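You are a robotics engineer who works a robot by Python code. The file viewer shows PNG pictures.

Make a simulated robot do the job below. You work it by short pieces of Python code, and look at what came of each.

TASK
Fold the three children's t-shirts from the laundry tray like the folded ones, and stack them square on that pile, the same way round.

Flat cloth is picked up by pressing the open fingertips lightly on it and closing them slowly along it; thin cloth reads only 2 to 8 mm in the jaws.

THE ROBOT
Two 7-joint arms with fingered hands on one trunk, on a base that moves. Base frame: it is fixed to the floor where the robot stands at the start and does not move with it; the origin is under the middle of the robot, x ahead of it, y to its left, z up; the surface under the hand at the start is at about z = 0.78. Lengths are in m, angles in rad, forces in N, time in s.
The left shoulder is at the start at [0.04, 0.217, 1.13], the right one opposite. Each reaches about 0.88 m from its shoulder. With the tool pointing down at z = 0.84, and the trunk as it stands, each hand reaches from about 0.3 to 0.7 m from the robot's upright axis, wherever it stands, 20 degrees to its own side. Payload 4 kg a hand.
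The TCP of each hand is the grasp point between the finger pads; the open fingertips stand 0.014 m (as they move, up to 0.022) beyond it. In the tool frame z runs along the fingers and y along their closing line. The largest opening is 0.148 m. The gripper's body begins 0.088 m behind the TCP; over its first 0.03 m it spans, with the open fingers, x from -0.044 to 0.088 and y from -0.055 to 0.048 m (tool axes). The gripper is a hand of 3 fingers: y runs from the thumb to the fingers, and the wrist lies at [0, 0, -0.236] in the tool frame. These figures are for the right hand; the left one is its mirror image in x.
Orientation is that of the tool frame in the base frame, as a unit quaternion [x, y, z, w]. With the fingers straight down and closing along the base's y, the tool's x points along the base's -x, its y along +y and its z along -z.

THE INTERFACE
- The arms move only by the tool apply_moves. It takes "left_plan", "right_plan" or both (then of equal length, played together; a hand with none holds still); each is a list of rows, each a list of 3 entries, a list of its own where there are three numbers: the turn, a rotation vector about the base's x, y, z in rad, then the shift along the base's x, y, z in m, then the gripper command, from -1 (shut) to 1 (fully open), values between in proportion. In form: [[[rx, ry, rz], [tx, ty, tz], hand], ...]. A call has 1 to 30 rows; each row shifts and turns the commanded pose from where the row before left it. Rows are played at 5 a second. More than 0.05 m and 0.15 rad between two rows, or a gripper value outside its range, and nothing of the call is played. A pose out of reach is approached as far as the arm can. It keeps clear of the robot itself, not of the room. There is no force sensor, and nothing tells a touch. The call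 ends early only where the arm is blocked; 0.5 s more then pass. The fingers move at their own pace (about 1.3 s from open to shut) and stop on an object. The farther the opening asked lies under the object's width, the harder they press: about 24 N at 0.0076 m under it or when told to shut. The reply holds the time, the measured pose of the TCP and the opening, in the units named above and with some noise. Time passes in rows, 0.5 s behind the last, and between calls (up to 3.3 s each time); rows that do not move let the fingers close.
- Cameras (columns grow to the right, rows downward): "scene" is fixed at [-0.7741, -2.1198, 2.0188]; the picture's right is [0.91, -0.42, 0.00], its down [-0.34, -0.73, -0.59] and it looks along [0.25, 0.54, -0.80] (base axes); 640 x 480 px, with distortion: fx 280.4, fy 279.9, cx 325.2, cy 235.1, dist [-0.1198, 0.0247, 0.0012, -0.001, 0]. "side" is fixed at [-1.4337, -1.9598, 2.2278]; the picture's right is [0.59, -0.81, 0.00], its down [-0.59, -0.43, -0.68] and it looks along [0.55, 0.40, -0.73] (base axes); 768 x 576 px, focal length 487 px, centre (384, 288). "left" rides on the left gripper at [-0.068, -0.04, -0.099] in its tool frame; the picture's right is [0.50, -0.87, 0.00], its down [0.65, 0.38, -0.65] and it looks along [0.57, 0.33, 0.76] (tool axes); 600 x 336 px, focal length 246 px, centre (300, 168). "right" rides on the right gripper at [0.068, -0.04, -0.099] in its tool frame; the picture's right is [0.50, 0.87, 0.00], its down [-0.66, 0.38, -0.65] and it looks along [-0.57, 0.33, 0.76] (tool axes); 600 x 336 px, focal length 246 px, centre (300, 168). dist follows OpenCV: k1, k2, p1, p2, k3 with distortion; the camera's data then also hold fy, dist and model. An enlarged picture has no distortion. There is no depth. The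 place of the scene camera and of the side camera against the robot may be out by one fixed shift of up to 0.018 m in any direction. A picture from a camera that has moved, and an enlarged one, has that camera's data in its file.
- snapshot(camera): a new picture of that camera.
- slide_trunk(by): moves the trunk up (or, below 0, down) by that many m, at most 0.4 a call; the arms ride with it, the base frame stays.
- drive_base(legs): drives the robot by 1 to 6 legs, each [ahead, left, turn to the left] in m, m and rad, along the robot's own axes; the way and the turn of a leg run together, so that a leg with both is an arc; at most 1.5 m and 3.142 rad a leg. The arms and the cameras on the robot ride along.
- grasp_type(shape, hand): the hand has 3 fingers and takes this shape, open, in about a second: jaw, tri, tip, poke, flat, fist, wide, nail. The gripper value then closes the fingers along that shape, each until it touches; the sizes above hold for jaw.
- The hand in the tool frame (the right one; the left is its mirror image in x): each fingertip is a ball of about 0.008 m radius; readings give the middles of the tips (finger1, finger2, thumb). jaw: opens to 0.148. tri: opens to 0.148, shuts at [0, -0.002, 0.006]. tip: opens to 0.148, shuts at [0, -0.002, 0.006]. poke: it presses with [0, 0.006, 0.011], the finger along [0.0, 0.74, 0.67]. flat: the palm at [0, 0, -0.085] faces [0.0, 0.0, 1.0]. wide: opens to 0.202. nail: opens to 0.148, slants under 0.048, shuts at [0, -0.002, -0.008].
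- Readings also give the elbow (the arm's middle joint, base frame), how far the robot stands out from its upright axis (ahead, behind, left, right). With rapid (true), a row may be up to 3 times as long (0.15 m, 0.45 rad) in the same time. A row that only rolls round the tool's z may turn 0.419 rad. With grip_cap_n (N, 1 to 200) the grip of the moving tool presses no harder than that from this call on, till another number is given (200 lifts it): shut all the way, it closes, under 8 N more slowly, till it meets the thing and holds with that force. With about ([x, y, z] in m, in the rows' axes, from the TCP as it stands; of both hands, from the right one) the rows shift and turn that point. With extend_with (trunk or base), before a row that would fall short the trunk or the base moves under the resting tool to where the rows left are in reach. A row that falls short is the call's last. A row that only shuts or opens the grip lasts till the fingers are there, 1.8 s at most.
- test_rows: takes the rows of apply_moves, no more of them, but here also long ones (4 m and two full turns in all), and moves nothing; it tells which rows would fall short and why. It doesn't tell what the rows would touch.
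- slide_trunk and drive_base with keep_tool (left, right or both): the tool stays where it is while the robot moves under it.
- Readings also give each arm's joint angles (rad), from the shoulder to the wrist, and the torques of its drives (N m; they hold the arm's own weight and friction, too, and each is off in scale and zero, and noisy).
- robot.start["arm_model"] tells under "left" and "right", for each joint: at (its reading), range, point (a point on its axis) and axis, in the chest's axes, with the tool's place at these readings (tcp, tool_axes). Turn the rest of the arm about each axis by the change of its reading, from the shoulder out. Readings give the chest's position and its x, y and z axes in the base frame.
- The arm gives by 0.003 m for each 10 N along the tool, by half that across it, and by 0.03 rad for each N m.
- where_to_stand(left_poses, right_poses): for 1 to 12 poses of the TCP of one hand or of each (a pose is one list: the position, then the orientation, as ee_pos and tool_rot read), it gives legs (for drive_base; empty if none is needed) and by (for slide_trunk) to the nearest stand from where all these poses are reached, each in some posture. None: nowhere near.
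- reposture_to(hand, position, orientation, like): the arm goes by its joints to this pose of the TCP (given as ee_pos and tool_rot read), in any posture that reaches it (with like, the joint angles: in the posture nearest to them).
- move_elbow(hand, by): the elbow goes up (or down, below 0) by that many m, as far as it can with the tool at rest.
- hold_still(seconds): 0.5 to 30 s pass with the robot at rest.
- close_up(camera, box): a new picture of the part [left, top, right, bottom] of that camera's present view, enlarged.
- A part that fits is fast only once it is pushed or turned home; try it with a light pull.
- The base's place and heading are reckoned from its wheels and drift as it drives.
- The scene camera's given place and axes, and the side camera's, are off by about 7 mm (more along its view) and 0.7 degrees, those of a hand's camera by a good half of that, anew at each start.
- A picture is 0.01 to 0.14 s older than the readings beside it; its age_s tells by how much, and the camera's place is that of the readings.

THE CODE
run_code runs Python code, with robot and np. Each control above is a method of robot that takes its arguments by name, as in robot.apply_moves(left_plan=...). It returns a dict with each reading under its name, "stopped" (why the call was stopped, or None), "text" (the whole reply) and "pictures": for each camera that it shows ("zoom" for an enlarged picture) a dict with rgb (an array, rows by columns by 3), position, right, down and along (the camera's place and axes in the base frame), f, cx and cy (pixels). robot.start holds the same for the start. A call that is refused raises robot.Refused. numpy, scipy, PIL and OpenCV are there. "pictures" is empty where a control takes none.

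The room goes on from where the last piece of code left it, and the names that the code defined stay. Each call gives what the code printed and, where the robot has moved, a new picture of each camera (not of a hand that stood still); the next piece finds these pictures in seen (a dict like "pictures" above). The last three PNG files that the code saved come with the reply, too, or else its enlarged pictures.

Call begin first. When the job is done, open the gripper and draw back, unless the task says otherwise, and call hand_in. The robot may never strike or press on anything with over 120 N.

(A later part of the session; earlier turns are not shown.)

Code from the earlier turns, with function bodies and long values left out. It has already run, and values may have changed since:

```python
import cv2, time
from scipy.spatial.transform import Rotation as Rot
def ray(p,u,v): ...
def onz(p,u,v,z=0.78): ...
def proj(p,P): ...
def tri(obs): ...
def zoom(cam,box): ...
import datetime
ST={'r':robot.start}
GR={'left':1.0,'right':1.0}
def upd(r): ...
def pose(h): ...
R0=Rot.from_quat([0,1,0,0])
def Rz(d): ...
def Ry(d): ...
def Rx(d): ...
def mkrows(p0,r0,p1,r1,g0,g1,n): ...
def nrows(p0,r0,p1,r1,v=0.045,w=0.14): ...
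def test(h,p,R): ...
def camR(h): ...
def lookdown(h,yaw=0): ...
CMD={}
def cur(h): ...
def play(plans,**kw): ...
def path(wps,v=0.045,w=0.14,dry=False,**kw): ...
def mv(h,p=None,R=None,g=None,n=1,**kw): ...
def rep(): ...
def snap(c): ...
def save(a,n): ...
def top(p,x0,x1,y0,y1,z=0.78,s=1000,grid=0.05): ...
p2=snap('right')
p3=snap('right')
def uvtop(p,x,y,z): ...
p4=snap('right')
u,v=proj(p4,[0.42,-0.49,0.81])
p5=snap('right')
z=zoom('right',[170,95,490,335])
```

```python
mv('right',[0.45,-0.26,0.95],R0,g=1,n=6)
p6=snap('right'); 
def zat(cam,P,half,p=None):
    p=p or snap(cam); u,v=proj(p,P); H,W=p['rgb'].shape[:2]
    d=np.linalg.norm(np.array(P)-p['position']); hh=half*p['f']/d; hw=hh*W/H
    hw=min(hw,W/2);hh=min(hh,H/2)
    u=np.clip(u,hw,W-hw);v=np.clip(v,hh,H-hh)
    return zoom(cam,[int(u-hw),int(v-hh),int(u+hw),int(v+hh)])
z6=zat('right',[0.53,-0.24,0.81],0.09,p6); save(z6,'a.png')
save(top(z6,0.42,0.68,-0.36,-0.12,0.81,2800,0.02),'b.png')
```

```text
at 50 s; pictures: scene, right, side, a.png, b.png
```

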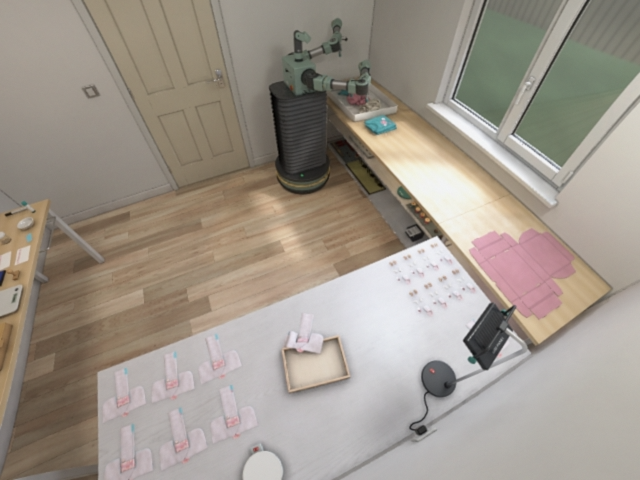

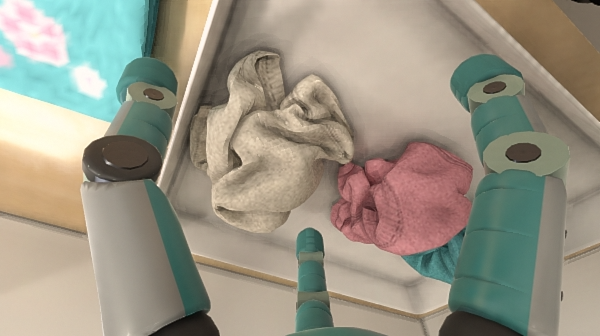

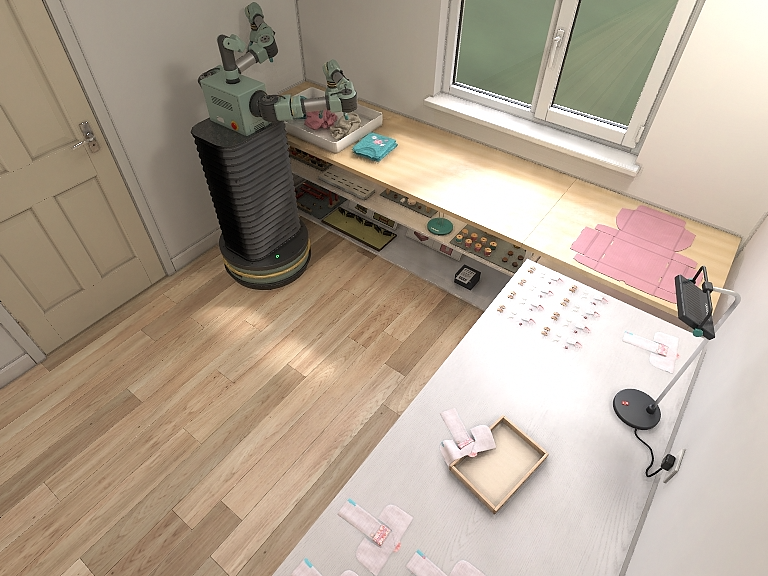

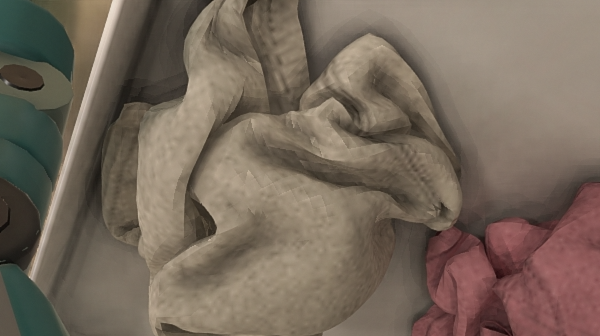

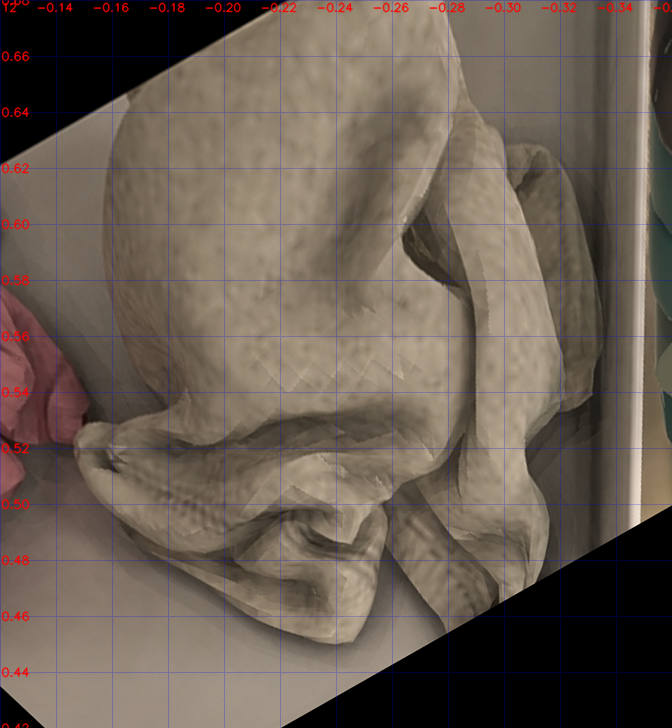

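```python
path([{'right':([0.502,-0.20,0.90],R0,-0.1),'n':4},{'right':([0.502,-0.20,0.807],R0,-0.1),'v':0.02},{'right':(None,None,-1),'n':6},{'right':(None,None,-1),'n':2}])
rep()
mv('right',[0.50,-0.20,0.95],v=0.03); rep()
save(zoom('side',[270,50,430,170]),'a.png')
```

```text
left [0.5188 0.3498 1.0882] z [-0.  0. -1.] y [0. 1. 0.] gap 0.1478 q [1.871, -0.339, 1.4, 1.415, -0.918, -2.388, 1.33] elb [0.3772, 0.125, 1.2381]
right [ 0.5007 -0.1997  0.8088] z [ 0. -0. -1.] y [ 0.  1. -0.] gap 0.015 q [1.363, 0.693, -1.515, 1.754, -2.335, 1.845, 2.054] elb [0.3338, -0.4279, 1.0684]
t 53.7 base [-0.0004, -0.0011, -0.005] chest [0.0059, -0.0005, 1.1262]
left [0.5187 0.3499 1.0882] z [-0.  0. -1.] y [0. 1. 0.] gap 0.1478 q [1.871, -0.339, 1.4, 1.415, -0.918, -2.388, 1.33] elb [0.3772, 0.125, 1.2381]
right [ 0.4999 -0.1998  0.9517] z [ 0. -0. -1.] y [ 0.  1. -0.] gap 0.0151 q [1.653, 0.698, -1.484, 1.778, -2.201, 2.093, 1.951] elb [0.3368, -0.4274, 1.1566]
t 55.3 base [-0.0004, -0.0011, -0.005] chest [0.0058, -0.0014, 1.1252]
at 56 s; pictures: scene, right, side, a.png
```

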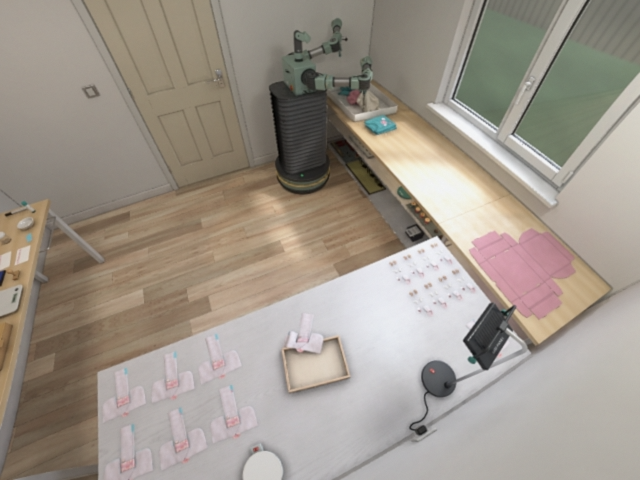

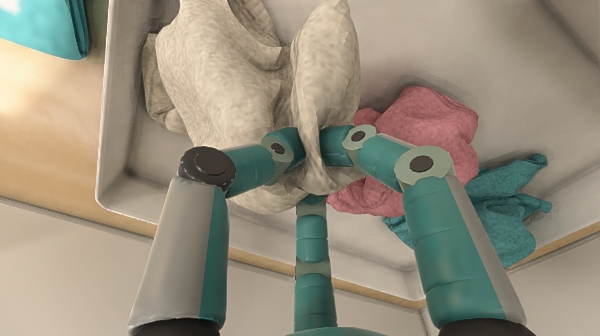

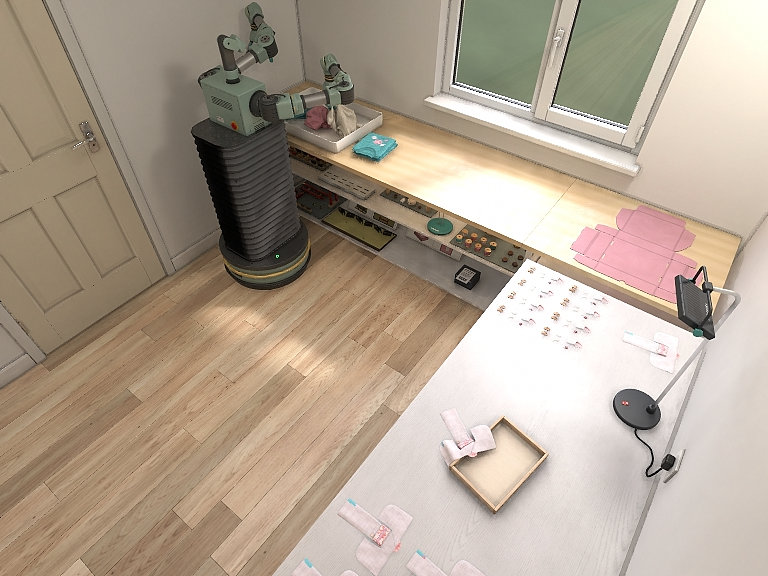

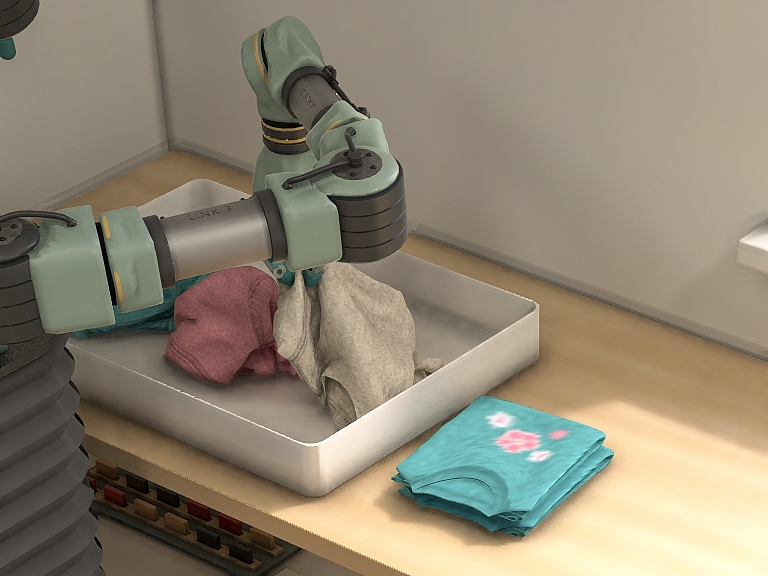

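```python
mv('right',[0.50,-0.20,1.16],v=0.04)
upd(robot.slide_trunk(by=0.19)); CMD.clear(); rep()
save(zoom('side',[250,10,450,160]),'a.png')
save(zoom('scene',[290,10,440,122]),'b.png')
```

```text
left [0.5199 0.3495 1.2778] z [-0.  0. -1.] y [0. 1. 0.] gap 0.1478 q [1.868, -0.34, 1.398, 1.422, -0.918, -2.384, 1.323] elb [0.3774, 0.1244, 1.4255]
right [ 0.4996 -0.2008  1.3521] z [ 0. -0. -1.] y [ 0.  1. -0.] gap 0.015 q [2.126, 0.576, -1.592, 1.438, -2.082, 2.445, 1.562] elb [0.3143, -0.3877, 1.4881]
t 61.2 base [-0.0004, -0.0011, -0.005] chest [0.0076, -0.0013, 1.3183]
at 61 s; pictures: scene, right, left, side, a.png, b.png
```

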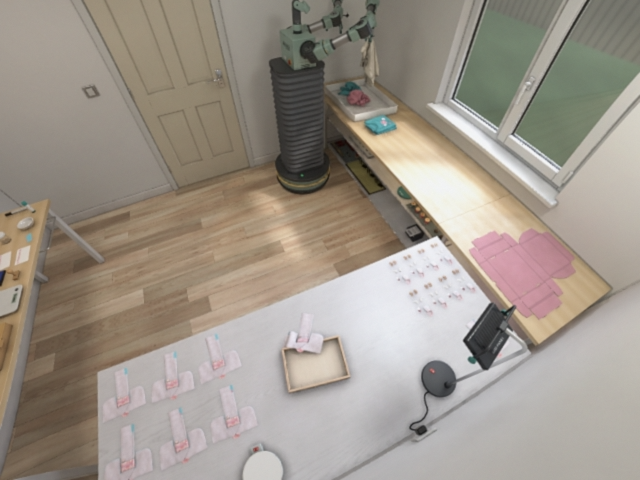

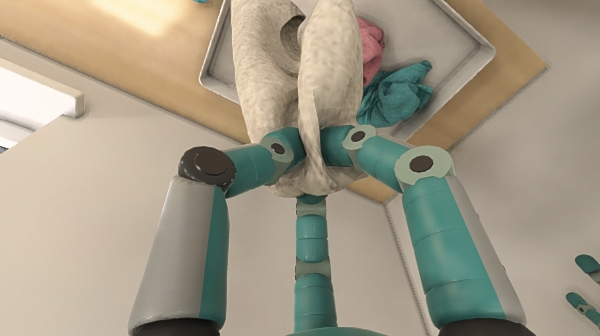

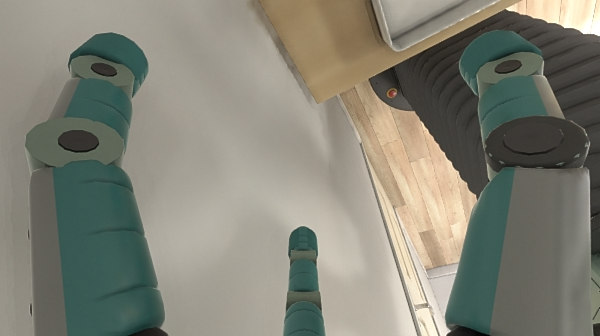

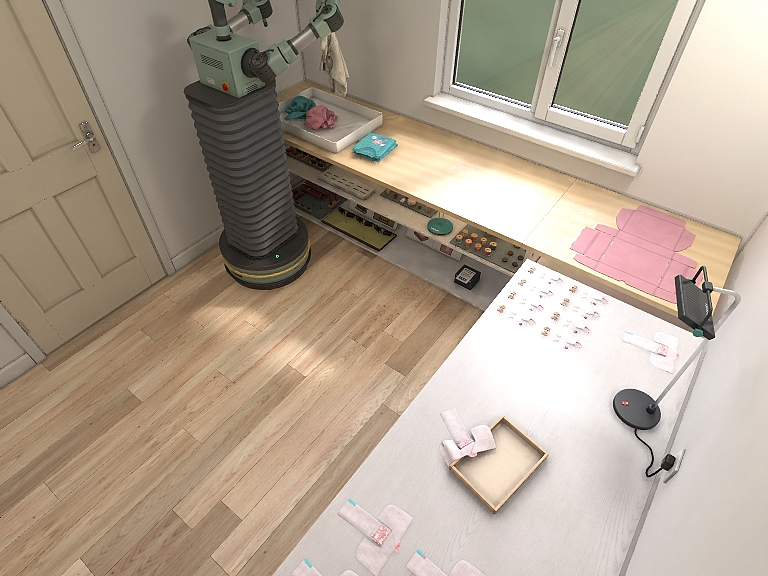

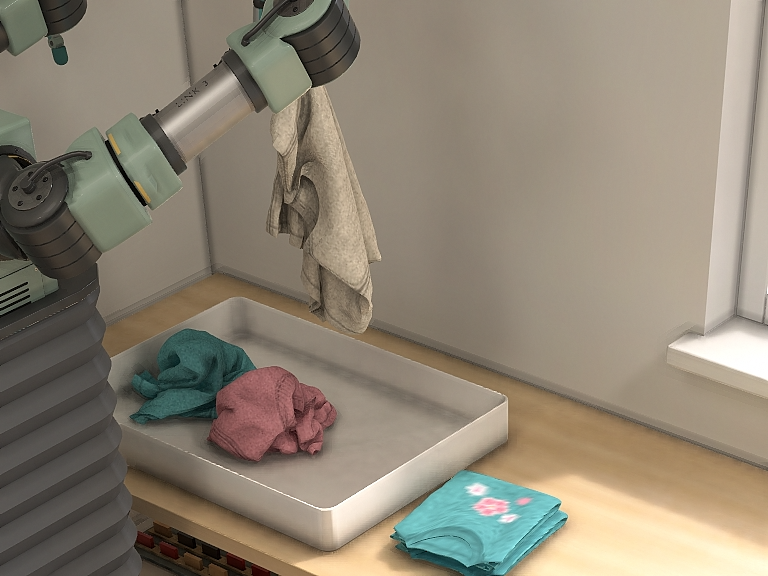

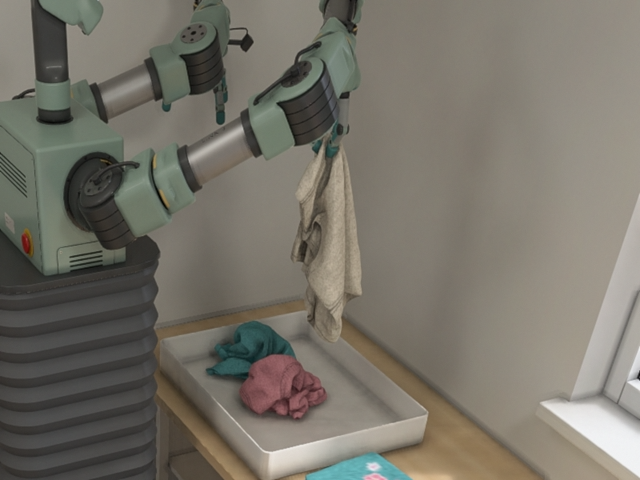

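```python
r=upd(robot.drive_base(legs=[[-0.05,0,0],[0,-1.0,0]])); CMD.clear(); rep()
print(r['text'])
```

```text
left [ 0.4717 -0.6619  1.2791] z [-0.  0. -1.] y [0.01 1.   0.  ] gap 0.1478 q [1.868, -0.339, 1.4, 1.421, -0.918, -2.384, 1.323] elb [0.33, -0.8851, 1.4269]
right [ 0.4464 -1.2122  1.3526] z [ 0. -0. -1.] y [ 0.01  1.   -0.  ] gap 0.015 q [2.128, 0.572, -1.592, 1.435, -2.082, 2.447, 1.562] elb [0.2636, -1.3993, 1.4867]
t 67.4 base [-0.0505, -1.0069, -0.007] chest [-0.0434, -1.0105, 1.3177]
t: 67.4
left_ee_pos: [0.4717, -0.6619, 1.2791]
left_tool_rot: [0.004, 1.0, 0.002, -0.002]
left_finger_gap: 0.1478
left_shape: jaw
left_fingertips: [[-0.0713, 0.0409, 0.0062], [0.071, 0.041, 0.0058], [-0.0001, -0.0816, 0.0063]]
left_joint angles: [1.868, -0.339, 1.4, 1.421, -0.918, -2.384, 1.323]
left_joint torques: [17.18, 1.0, -6.23, -0.85, -0.21, 0.13, 0.0]
left_elbow: [0.33, -0.8851, 1.4269]
right_ee_pos: [0.4464, -1.2122, 1.3526]
right_tool_rot: [0.006, 1.0, -0.001, 0.001]
right_finger_gap: 0.015
right_shape: jaw
right_fingertips: [[0.0077, 0.0039, 0.002], [-0.0095, 0.004, 0.0034], [0.0007, -0.0111, 0.0045]]
right_joint angles: [2.128, 0.572, -1.592, 1.435, -2.082, 2.447, 1.562]
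right_joint torques: [15.03, -3.04, 5.99, -2.35, 0.07, -0.19, -0.12]
right_elbow: [0.2636, -1.3993, 1.4867]
trunk travel left (down, up): [-0.488, 0.017]
robot x, y, heading: [-0.0505, -1.0069, -0.007]
stands out: [0.614, 0.276, 0.401, 0.462]
chest position: [-0.0434, -1.0105, 1.3177]
chest axes: [[1.0, -0.0062, -0.005], [0.0063, 1.0, 0.003], [0.005, -0.0031, 1.0]]
at 68 s; pictures: scene, right, left, side
```

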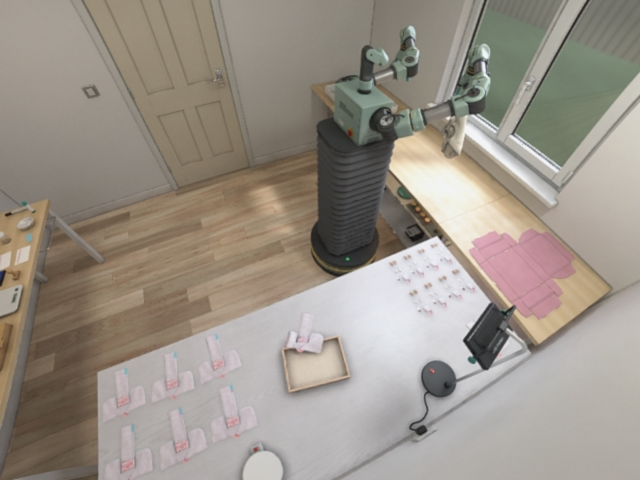

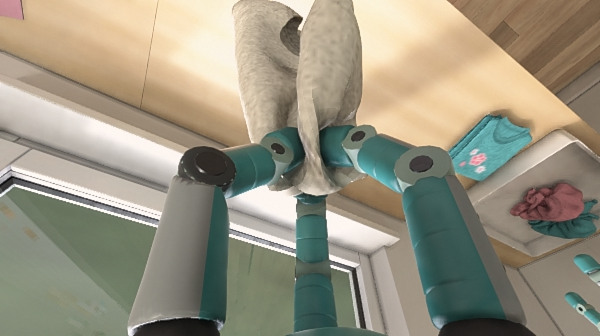

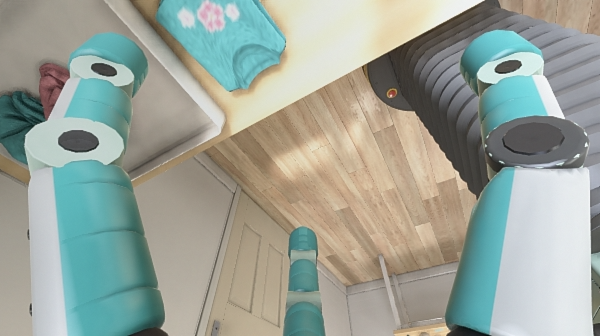

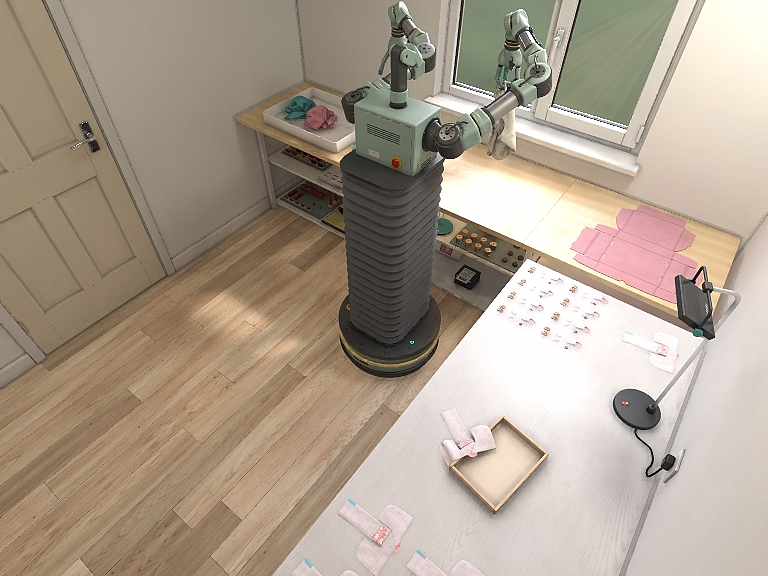

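```python
from scipy.optimize import least_squares
AM=robot.start['arm_model']
def fk(h,q):
    m=AM[h]; R=np.eye(3); t=np.zeros(3); pts=[]
    for i in range(7):
        a=np.array(m['axis'][i]);a/=np.linalg.norm(a);p=np.array(m['point'][i])
        pts.append(R@p+t)
        Ri=Rot.from_rotvec(a*(q[i]-m['at'][i])).as_matrix()
        t=R@(p-Ri@p)+t; R=R@Ri
    return R@np.array(m['tcp'])+t, R@np.array(m['tool_axes']).T, pts
def chest():
    r=ST['r']; return np.array(r['chest position']),np.array(r['chest axes']).T
def fkw(h,q,ch=None):
    c,A=ch or chest(); p,R,pts=fk(h,q); return c+A@p,A@R,[c+A@x for x in pts]
for h in('left','right'):
    p,R,pts=fkw(h,ST['r'][h+'_joint angles']); print(p,pose(h)[0],pts[3],ST['r'][h+'_elbow'])
def ik(h,p,R,q0=None,ch=None,reg=0.01):
    q0=np.array(ST['r'][h+'_joint angles'] if q0 is None else q0); lo,hi=np.array(AM[h]['range']).T
    def f(q):
        pp,RR,_=fkw(h,q,ch)
        return np.r_[(pp-p)*10,(Rot.from_matrix(RR)*R.inv()).as_rotvec()*2,reg*(q-q0)]
    s=least_squares(f,np.clip(q0,lo+0.06,hi-0.06),bounds=(lo+0.05,hi-0.05))
    e=f(s.x); return s.x,np.linalg.norm(e[:3])/10,np.linalg.norm(e[3:6])/2
RL=Rz(-179.9)*R0
q,e1,e2=ik('left',[0.45,-0.78,1.25],RL,[1.9,0.6,1.5,1.6,-1.1,-2.3,-1.5]); print(q,e1,e2,fkw('left',q)[2][3])
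r=upd(robot.reposture_to(hand='left',position=[0.45,-0.78,1.25],orientation=RL.as_quat().tolist(),like=q.tolist())); CMD.clear(); rep()
ims=[]
for sh in['flat','fist','poke','wide']:
    upd(robot.grasp_type(shape=sh,hand='left')); ims.append(snap('left')['rgb'])
save(np.vstack([np.hstack(ims[:2]),np.hstack(ims[2:])]),'a.png')
```

```text
[ 0.4666 -0.6626  1.2819] [ 0.4717 -0.6619  1.2791] [ 0.3292 -0.8898  1.4274] [0.33, -0.8851, 1.4269]
[ 0.4418 -1.2121  1.3554] [ 0.4464 -1.2122  1.3526] [ 0.2634 -1.4017  1.4879] [0.2636, -1.3993, 1.4867]
[ 2.4443 -0.3514  2.5156  1.5915 -2.004  -1.4543 -1.8003] 0.008708432531995476 0.05024795584259063 [ 0.2346 -0.9054  1.5707]
Traceback (most recent call last):
  File "code13", line 27, in <module>
    r=upd(robot.reposture_to(hand='left',position=[0.45,-0.78,1.25],orientation=RL.as_quat().tolist(),like=q.tolist())); CMD.clear(); rep()
          ~~~~~~~~~~~~~~~~~~^^^^^^^^^^^^^^^^^^^^^^^^^^^^^^^^^^^^^^^^^^^^^^^^^^^^^^^^^^^^^^^^^^^^^^^^^^^^^^^^^^^^^^^^^^
Refused: it found no way there; nothing moved
at 71 s; pictures: scene, side
```

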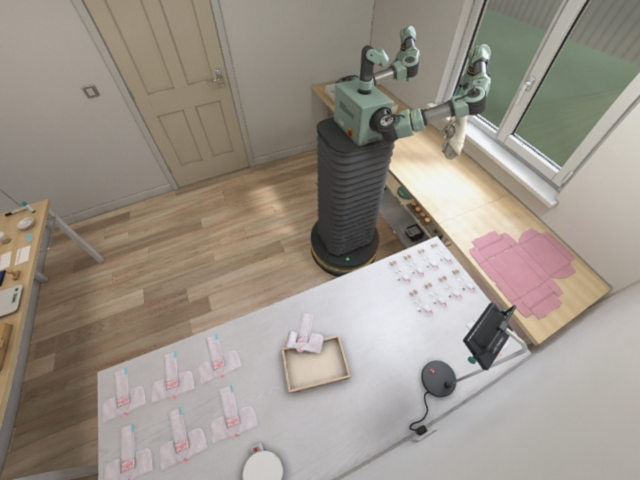

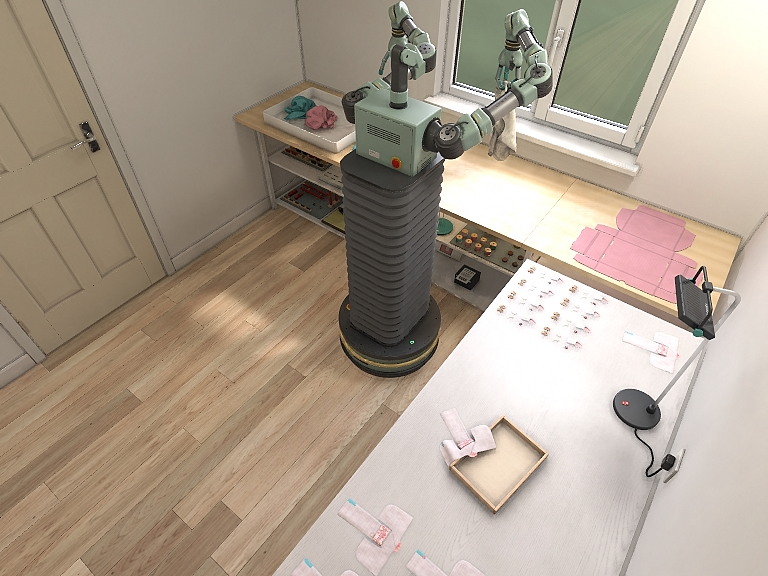

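```python
import itertools
qr=np.array(ST['r']['right_joint angles']); pr,Rr,ptr=fk('right',qr); M=np.diag([1,-1,1])
best=[]
for s in itertools.product([1,-1],repeat=4):
    q=qr*np.array([1,1,s[0],1,s[1],s[2],s[3]]); p,R,pts=fk('left',q)
    best.append((np.linalg.norm(p-M@pr)+np.linalg.norm(R[:,2]-M@Rr[:,2]),s,R[:,1].round(2)))
print(sorted(best,key=lambda x:x[0])[:4])
rng=np.random.default_rng(0); lo,hi=np.array(AM['left']['range']).T
for i in range(14):
    q0=rng.uniform(lo,hi); q0[:4]=[1.9,0.6,1.5,1.7]
    q,e1,e2=ik('left',np.array([0.45,-0.78,1.25]),RL,q0,reg=0.003)
    if e1<0.002: print(q.round(2),fkw('left',q)[2][3])
```

```text
[(np.float64(0.0009046237619175258), (1, 1, 1, -1), array([-0.02,  1.  ,  0.  ])), (np.float64(0.0009840527427388824), (1, 1, 1, 1), array([ 0.01, -1.  , -0.  ])), (np.float64(0.9809218062894915), (1, -1, -1, 1), array([ 0.84, -0.17,  0.51])), (np.float64(0.9809887875721055), (1, -1, -1, -1), array([-0.84,  0.16, -0.52]))]
[ 1.65  0.68 -1.13  1.64 -2.72  2.81  1.33] [ 0.2938 -0.5885  1.3554]
[ 1.7   0.69 -1.22  1.64  2.81 -2.64  0.53] [ 0.2889 -0.5842  1.3683]
at 71 s; pictures: none, as the robot has not moved
```

```python
q,e1,e2=ik('left',np.array([0.45,-0.76,1.25]),RL,[1.9,0.6,-1.5,1.65,-2.15,2.3,1.7]); print(q,e1,e2,fkw('left',q)[2][3])
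try:
    r=upd(robot.reposture_to(hand='left',position=[0.45,-0.76,1.25],orientation=RL.as_quat().tolist(),like=q.tolist())); CMD.clear(); rep()
    ims=[]
    for sh in['flat','fist','poke','wide']:
        upd(robot.grasp_type(shape=sh,hand='left')); ims.append(snap('left')['rgb'])
    save(np.vstack([np.hstack(ims[:2]),np.hstack(ims[2:])]),'a.png')
except robot.Refused as e: print(e)
```

```text
[ 1.8887  0.7616 -1.5215  1.6341 -2.1521  2.2925  1.6534] 4.5174367114125584e-07 1.9507774824386825e-06 [ 0.2641 -0.5655  1.4103]
it found no way there; nothing moved
at 71 s; pictures: scene, side
```

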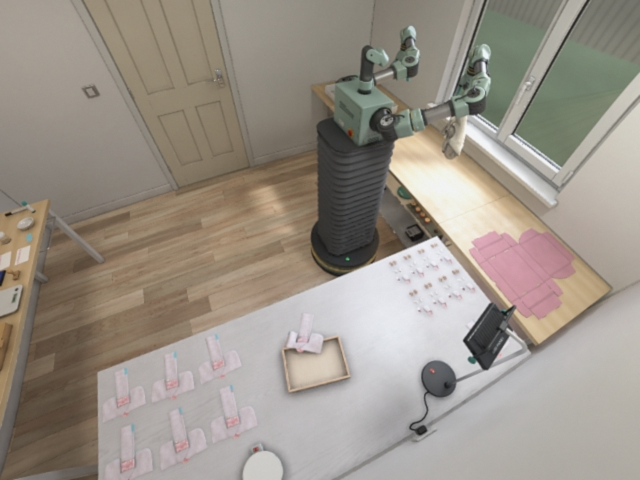

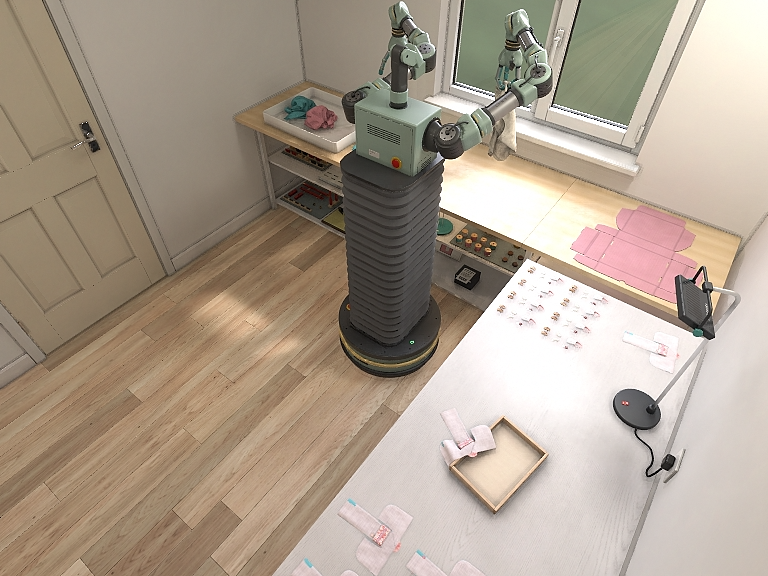

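```python
qa=np.array(ST['r']['left_joint angles']); qb=q.copy()
for s in np.linspace(0,1,11):
    qq=qa+(qb-qa)*s; p,R,pts=fkw('left',qq); print(round(s,1),p,'z',R[:,2].round(2),'wr',pts[5],'el',pts[3])
```

```text
0.0 [ 0.4666 -0.6626  1.2819] z [ 0.  0. -1.] wr [ 0.466  -0.6635  1.5176] el [ 0.3292 -0.8898  1.4274]
0.1 [ 0.479  -0.5236  1.3914] z [ 0.28  0.46 -0.84] wr [ 0.4131 -0.6321  1.59  ] el [ 0.3339 -0.853   1.4384]
0.2 [ 0.4223 -0.4205  1.5591] z [ 0.27  0.88 -0.39] wr [ 0.3597 -0.6284  1.6509] el [ 0.335  -0.8179  1.4471]
0.3 [ 0.3215 -0.4187  1.7484] z [0.02 0.98 0.22] wr [ 0.3158 -0.6486  1.6966] el [ 0.3335 -0.7845  1.4531]
0.4 [ 0.2365 -0.5376  1.9002] z [-0.22  0.63  0.75] wr [ 0.2891 -0.6855  1.7243] el [ 0.3298 -0.7525  1.4562]
0.5 [ 0.2231 -0.7325  1.9602] z [-0.26 -0.01  0.97] wr [ 0.2836 -0.7296  1.7324] el [ 0.3246 -0.7214  1.4561]
0.6 [ 0.2941 -0.9173  1.9045] z [-0.02 -0.62  0.78] wr [ 0.2995 -0.7708  1.7199] el [ 0.3177 -0.6907  1.4528]
0.7 [ 0.4091 -1.0132  1.7516] z [ 0.32 -0.91  0.27] wr [ 0.3326 -0.7998  1.6871] el [ 0.3089 -0.6598  1.4464]
0.8 [ 0.5004 -0.9917  1.5536] z [ 0.53 -0.77 -0.35] wr [ 0.3754 -0.8093  1.6353] el [ 0.2975 -0.6286  1.437 ]
0.9 [ 0.5159 -0.8851  1.3719] z [ 0.41 -0.38 -0.83] wr [ 0.4181 -0.796   1.567 ] el [ 0.2829 -0.597   1.4248]
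1.0 [ 0.45 -0.76  1.25] z [-0.  0. -1.] wr [ 0.45   -0.76    1.4857] el [ 0.2641 -0.5655  1.4103]
at 71 s; pictures: none, as the robot has not moved
```

```python
mv('right',[0.45,-1.28,1.33])
for s in [0.15,0.3,0.45,0.6,0.75,0.88,1.0]:
    qq=qa+(qb-qa)*s; p,R,pts=fkw('left',qq)
    try:
        upd(robot.reposture_to(hand='left',position=p.tolist(),orientation=Rot.from_matrix(R).as_quat().tolist(),like=qq.tolist())); print(s,ST['r']['left_joint angles'])
    except robot.Refused as e: print(s,e); break
CMD.clear(); rep()
```

```text
0.15 [1.866, -0.175, 0.942, 1.475, -1.084, -1.7, 1.363]
0.3 [1.885, -0.01, 0.524, 1.499, -1.276, -0.981, 1.396]
0.45 [1.894, 0.148, 0.093, 1.511, -1.477, -0.276, 1.463]
0.6 [1.894, 0.339, -0.374, 1.562, -1.686, 0.401, 1.578]
0.75 [1.897, 0.504, -0.808, 1.606, -1.838, 1.107, 1.597]
0.88 [1.946, 0.649, -1.246, 1.62, -1.934, 1.674, 1.644]
1.0 [1.906, 0.773, -1.538, 1.66, -2.124, 2.272, 1.674]
left [ 0.4494 -0.7565  1.2481] z [-0.   -0.01 -1.  ] y [-0.   -1.    0.01] gap 0.1478 q [1.906, 0.773, -1.538, 1.66, -2.124, 2.272, 1.674] elb [0.2574, -0.5565, 1.4145]
right [ 0.4513 -1.2776  1.3296] z [ 0. -0. -1.] y [ 0.01  1.   -0.  ] gap 0.015 q [2.122, 0.717, -1.658, 1.468, -2.101, 2.409, 1.452] elb [0.2385, -1.4407, 1.4726]
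t 87.7 base [-0.0505, -1.0065, -0.007] chest [-0.0428, -1.0058, 1.319]
at 88 s; pictures: scene, right, left, side
```

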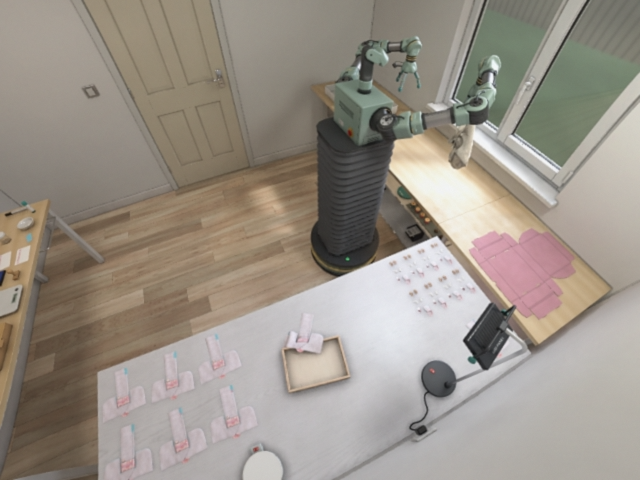

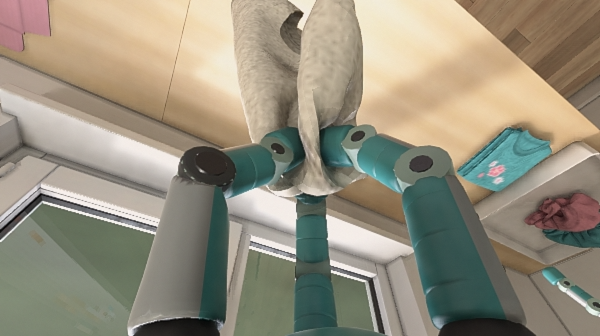

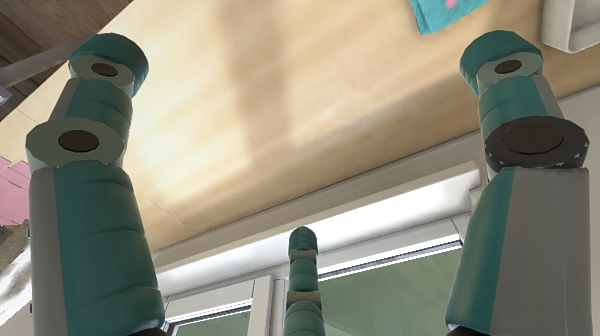

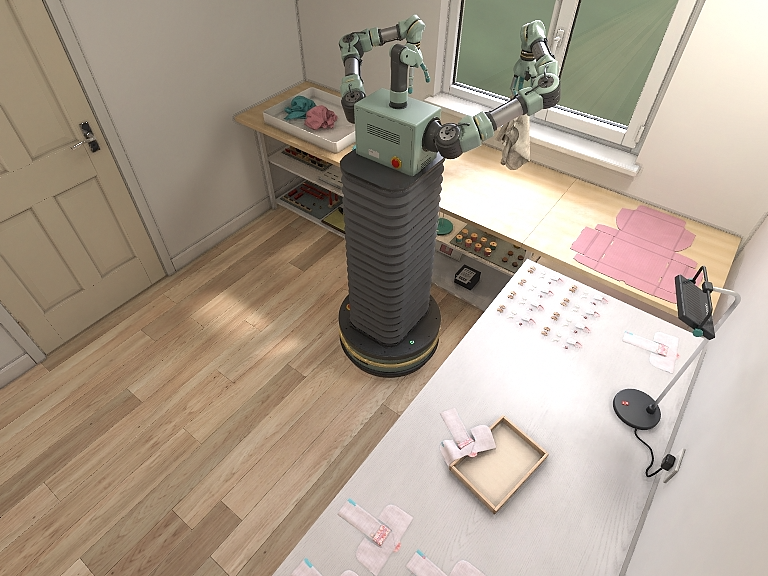

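```python
def mir(R): return Rot.from_matrix(np.diag([1,-1,1])@R.as_matrix()@np.diag([-1,1,1]))
RL=mir(R0)
path([{'right':([0.50,-1.15,1.30],R0,None),'left':([0.50,-0.84,1.15],Rx(-42)*Rz(-60)*RL,None)}])
rep()
ims=[]
for sh in['flat','fist','poke','wide']:
    upd(robot.grasp_type(shape=sh,hand='left')); ims.append(snap('left')['rgb'][::-1,::-1])
save(np.vstack([np.hstack(ims[:2]),np.hstack(ims[2:])]),'a.png')
```

```text
left [ 0.4999 -0.8396  1.1504] z [ 0.   -0.67 -0.74] y [-0.86 -0.38  0.34] gap 0.1478 q [1.346, 0.824, -1.164, 1.517, -1.641, 1.595, 0.707] elb [0.2571, -0.5424, 1.2698]
right [ 0.4989 -1.1494  1.3002] z [ 0. -0. -1.] y [0. 1. 0.] gap 0.015 q [1.983, 0.412, -1.566, 1.292, -2.1, 2.309, 1.642] elb [0.3088, -1.3411, 1.4562]
t 90.3 base [-0.0505, -1.0065, -0.007] chest [-0.044, -1.0039, 1.3184]
at 97 s; pictures: scene, right, left, side, a.png
```

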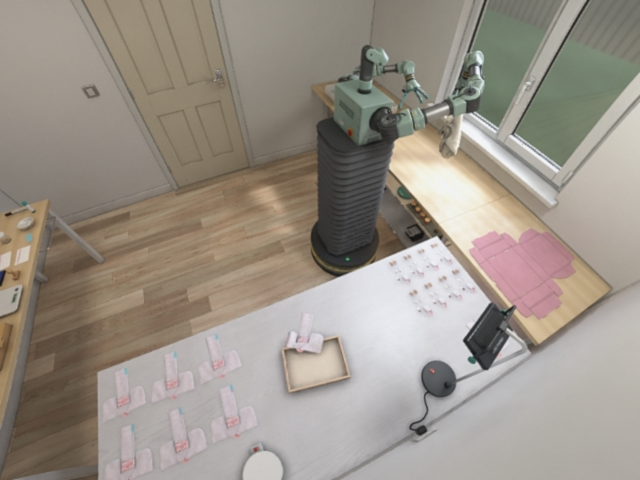

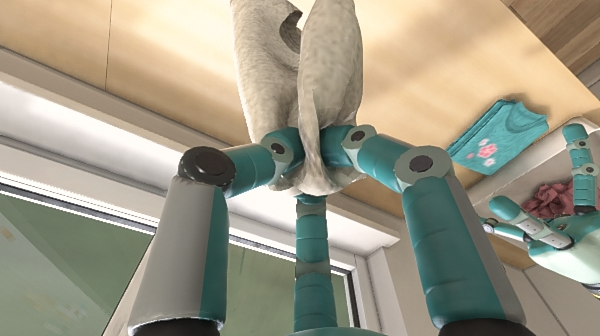

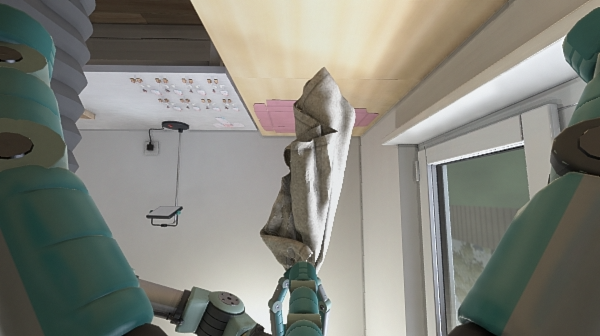

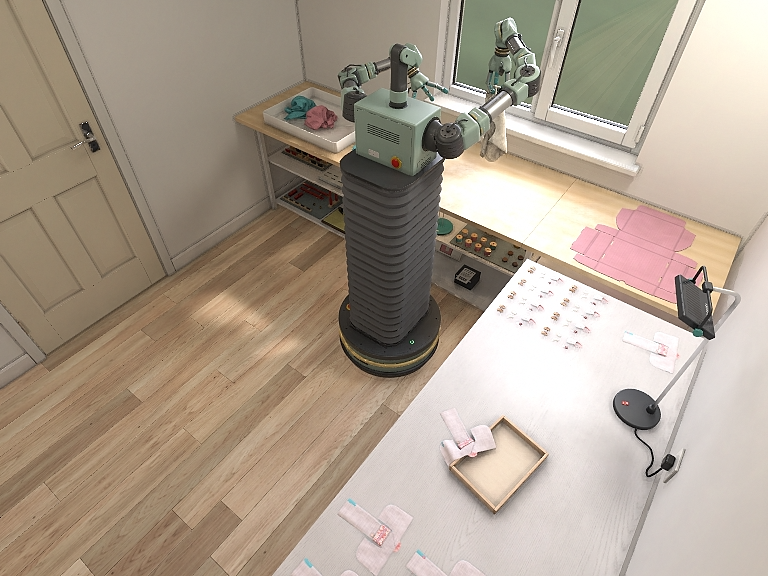

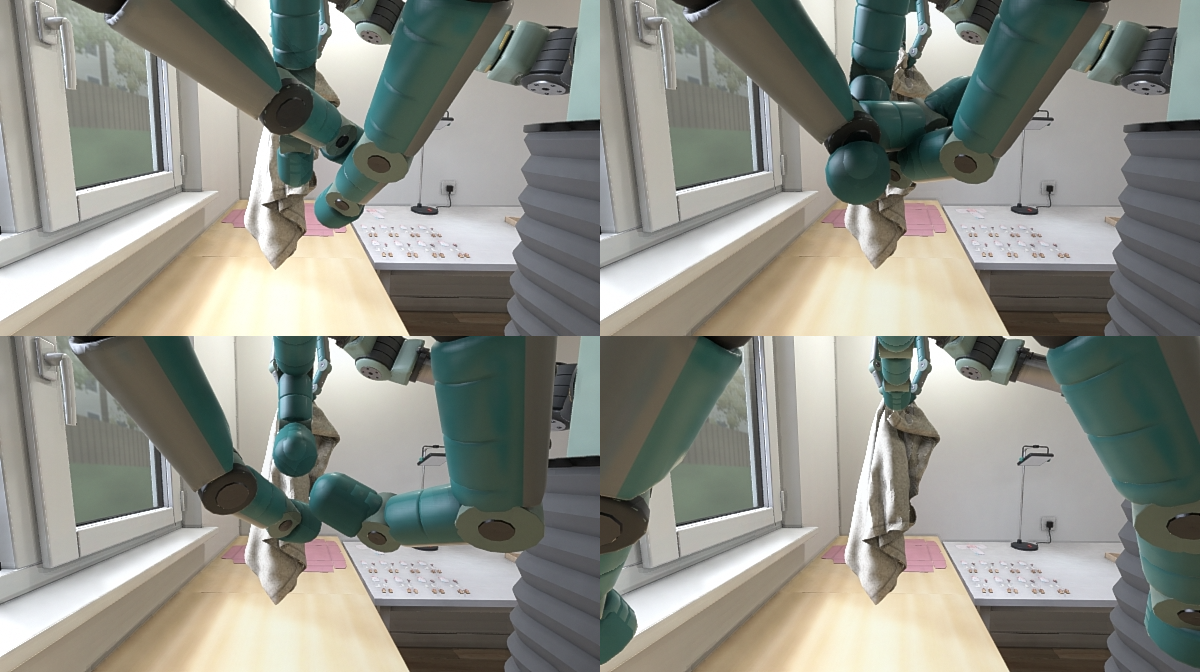

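```python
def mosaic(cam,box,k=3,p=None):
    """k-times enlarged picture of box, as one picture dict"""
    p=p or snap(cam); H,W=p['rgb'].shape[:2]
    l,t,r,b=[int(round(x)) for x in box]; l=max(l,0);t=max(t,0);r=min(r,W);b=min(b,H)
    out=dict(p); out.pop('dist',None); out.pop('fy',None); out['f']=p['f']*k; out['cx']=(p['cx']-l)*k; out['cy']=(p['cy']-t)*k
    OW,OH=int((r-l)*k),int((b-t)*k)
    U,V=np.meshgrid(np.arange(OW)+.5,np.arange(OH)+.5)
    D=((U-out['cx'])/out['f'])[...,None]*np.array(p['right'])+((V-out['cy'])/out['f'])[...,None]*np.array(p['down'])+np.array(p['along'])
    acc=np.zeros((OH,OW,3),np.float32);wt=np.zeros((OH,OW),np.float32)
    tw,th=W/k,H/k
    nx=max(1,int(np.ceil((r-l-tw)/(tw*0.9)))+1); ny=max(1,int(np.ceil((b-t-th)/(th*0.9)))+1)
    for x in (np.linspace(l,r-tw,nx) if nx>1 else [np.clip((l+r-tw)/2,0,W-tw)]):
        for y in (np.linspace(t,b-th,ny) if ny>1 else [np.clip((t+b-th)/2,0,H-th)]):
            z=zoom(cam,[int(x),int(y),min(W,int(np.ceil(x+tw))),min(H,int(np.ceil(y+th)))])
            zz=D@np.array(p['along']); uv=np.stack([z['cx']+z['f']*(D@np.array(p['right']))/zz,z['cy']+z['f']*(D@np.array(p['down']))/zz],-1).astype(np.float32)
            h_,w_=z['rgb'].shape[:2]
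            w=np.clip(np.minimum(np.minimum(uv[...,0],w_-uv[...,0]),np.minimum(uv[...,1],h_-uv[...,1])),0,30)
            acc+=cv2.remap(np.ascontiguousarray(z['rgb']),uv[...,0]-.5,uv[...,1]-.5,cv2.INTER_LINEAR,borderMode=cv2.BORDER_REPLICATE)*w[...,None]; wt+=w
    out['rgb']=np.clip(acc/np.maximum(wt,1e-3)[...,None],0,255).astype(np.uint8); return out
def flip(p):
    q=dict(p);H,W=p['rgb'].shape[:2]; q['rgb']=np.ascontiguousarray(p['rgb'][::-1,::-1]); q['right']=-np.array(p['right']);q['down']=-np.array(p['down']);q['cx']=W-p['cx'];q['cy']=H-p['cy']; return q
mv('left',[0.50,-0.86,1.17])
V=[];t0=time.time()
for yaw in [0,70,140,210]:
    mv('right',R=Rz(yaw)*R0,w=0.14) if yaw<=140 else mv('right',R=Rz(yaw)*R0)
    robot.hold_still(seconds=1.0)
    V.append(flip(mosaic('left',[240,30,360,290],3)))
save(np.hstack([v['rgb'] for v in V]),'a.png'); rep(); print(time.time()-t0)
```

```text
left [ 0.5007 -0.8582  1.1696] z [ 0.   -0.67 -0.74] y [-0.86 -0.38  0.34] gap 0.202 q [1.384, 0.791, -1.161, 1.532, -1.651, 1.606, 0.77] elb [0.2649, -0.5517, 1.2796]
right [ 0.5014 -1.1486  1.3001] z [-0.01  0.   -1.  ] y [ 0.5  -0.87 -0.  ] gap 0.0149 q [2.135, 0.387, -1.862, 1.274, -1.749, 2.051, -1.953] elb [0.2892, -1.3343, 1.4969]
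t 109.9 base [-0.0505, -1.0065, -0.007] chest [-0.0437, -1.0036, 1.3182]
328.63766074180603
at 112 s; pictures: scene, right, left, side, a.png
```

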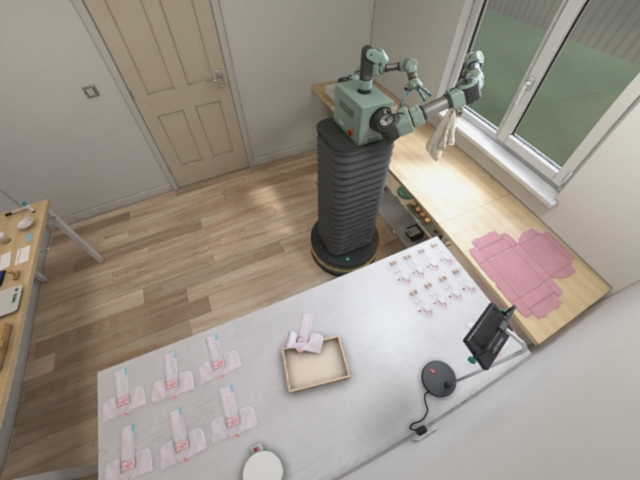

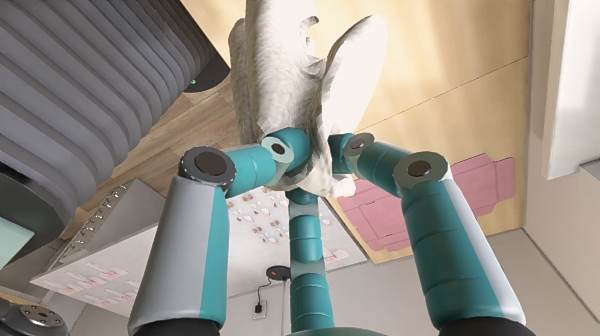

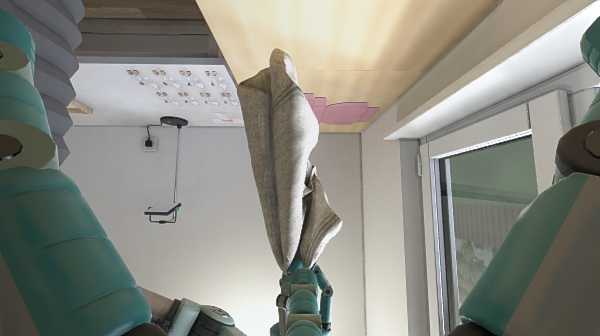

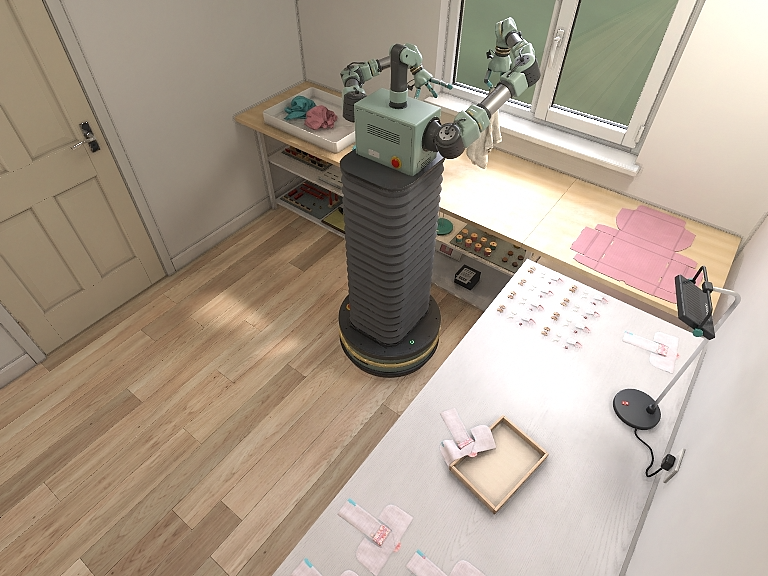

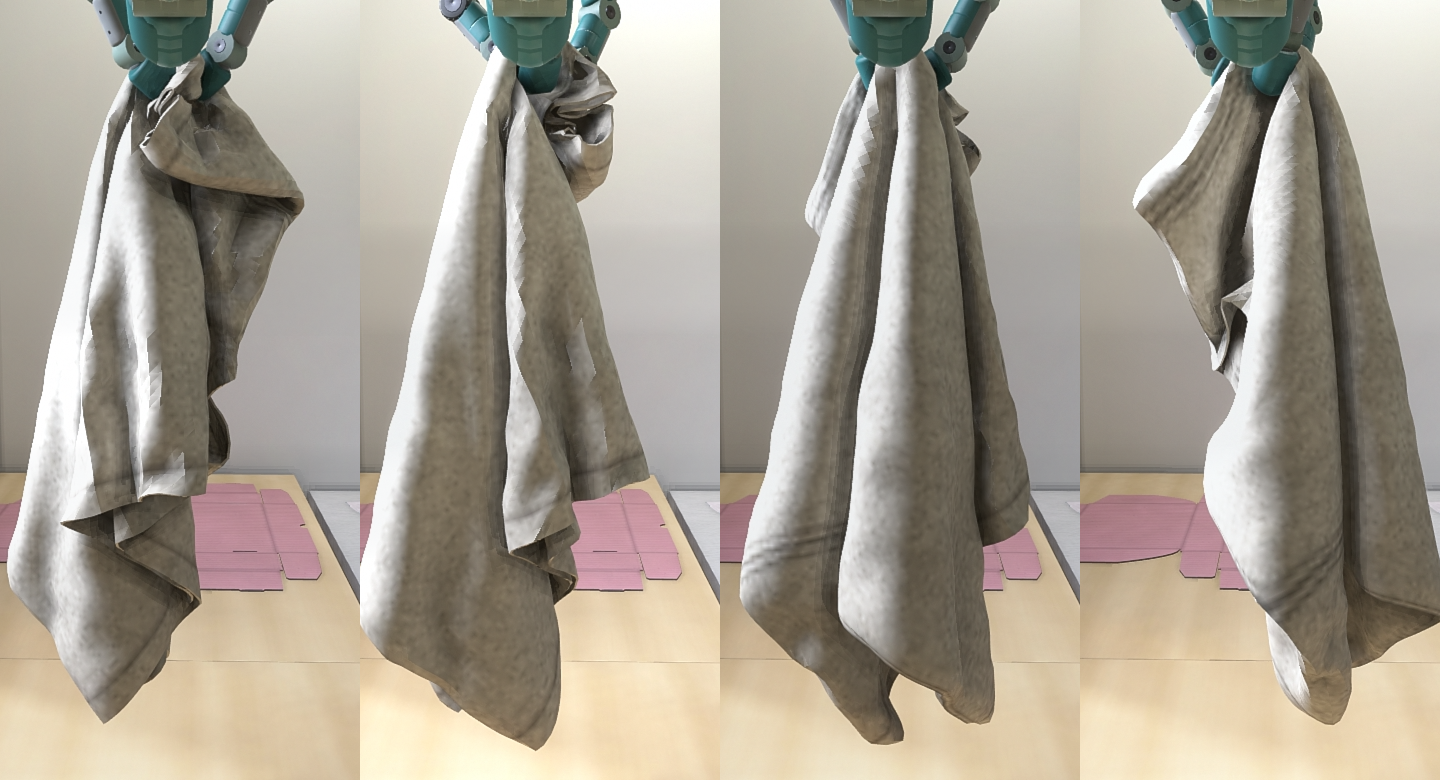

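```python
def now(): return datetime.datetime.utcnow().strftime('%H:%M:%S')
print(now())
t0=time.time(); r=robot.snapshot(camera='left'); print(time.time()-t0,r.get('t'),r['text'][:200])
t0=time.time(); r=robot.close_up(camera='left',box=[200,100,400,212]); print(time.time()-t0,r.get('t'))
t0=time.time(); r=robot.close_up(camera='left',box=[240,30,360,290]); print(time.time()-t0,r.get('t'),r['pictures']['zoom']['rgb'].shape,r['pictures']['zoom']['f'])
t0=time.time(); r=upd(robot.hold_still(seconds=0.5)); print(time.time()-t0,r.get('t'))
save(np.zeros((8,8,3),np.uint8),'a.png')
```

```text
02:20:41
0.9929873943328857 None taken
0.7302656173706055 None
0.7418200969696045 None (336, 600, 3) 318.2
4.706164836883545 112.1
at 112 s; pictures: scene, side, a.png
```

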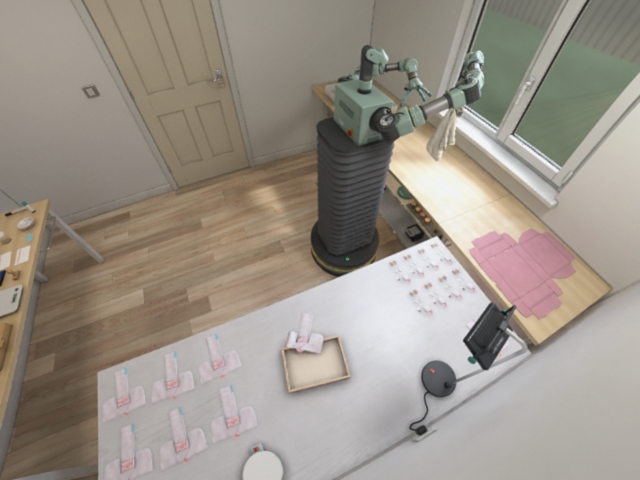

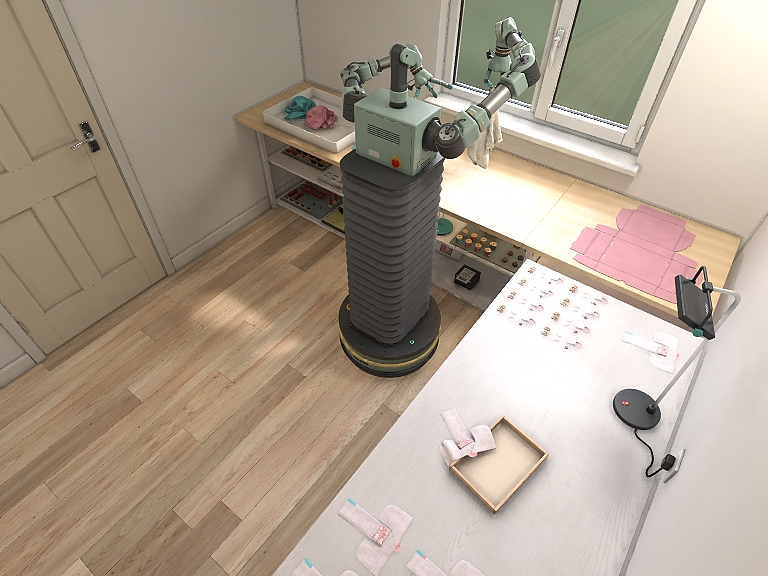

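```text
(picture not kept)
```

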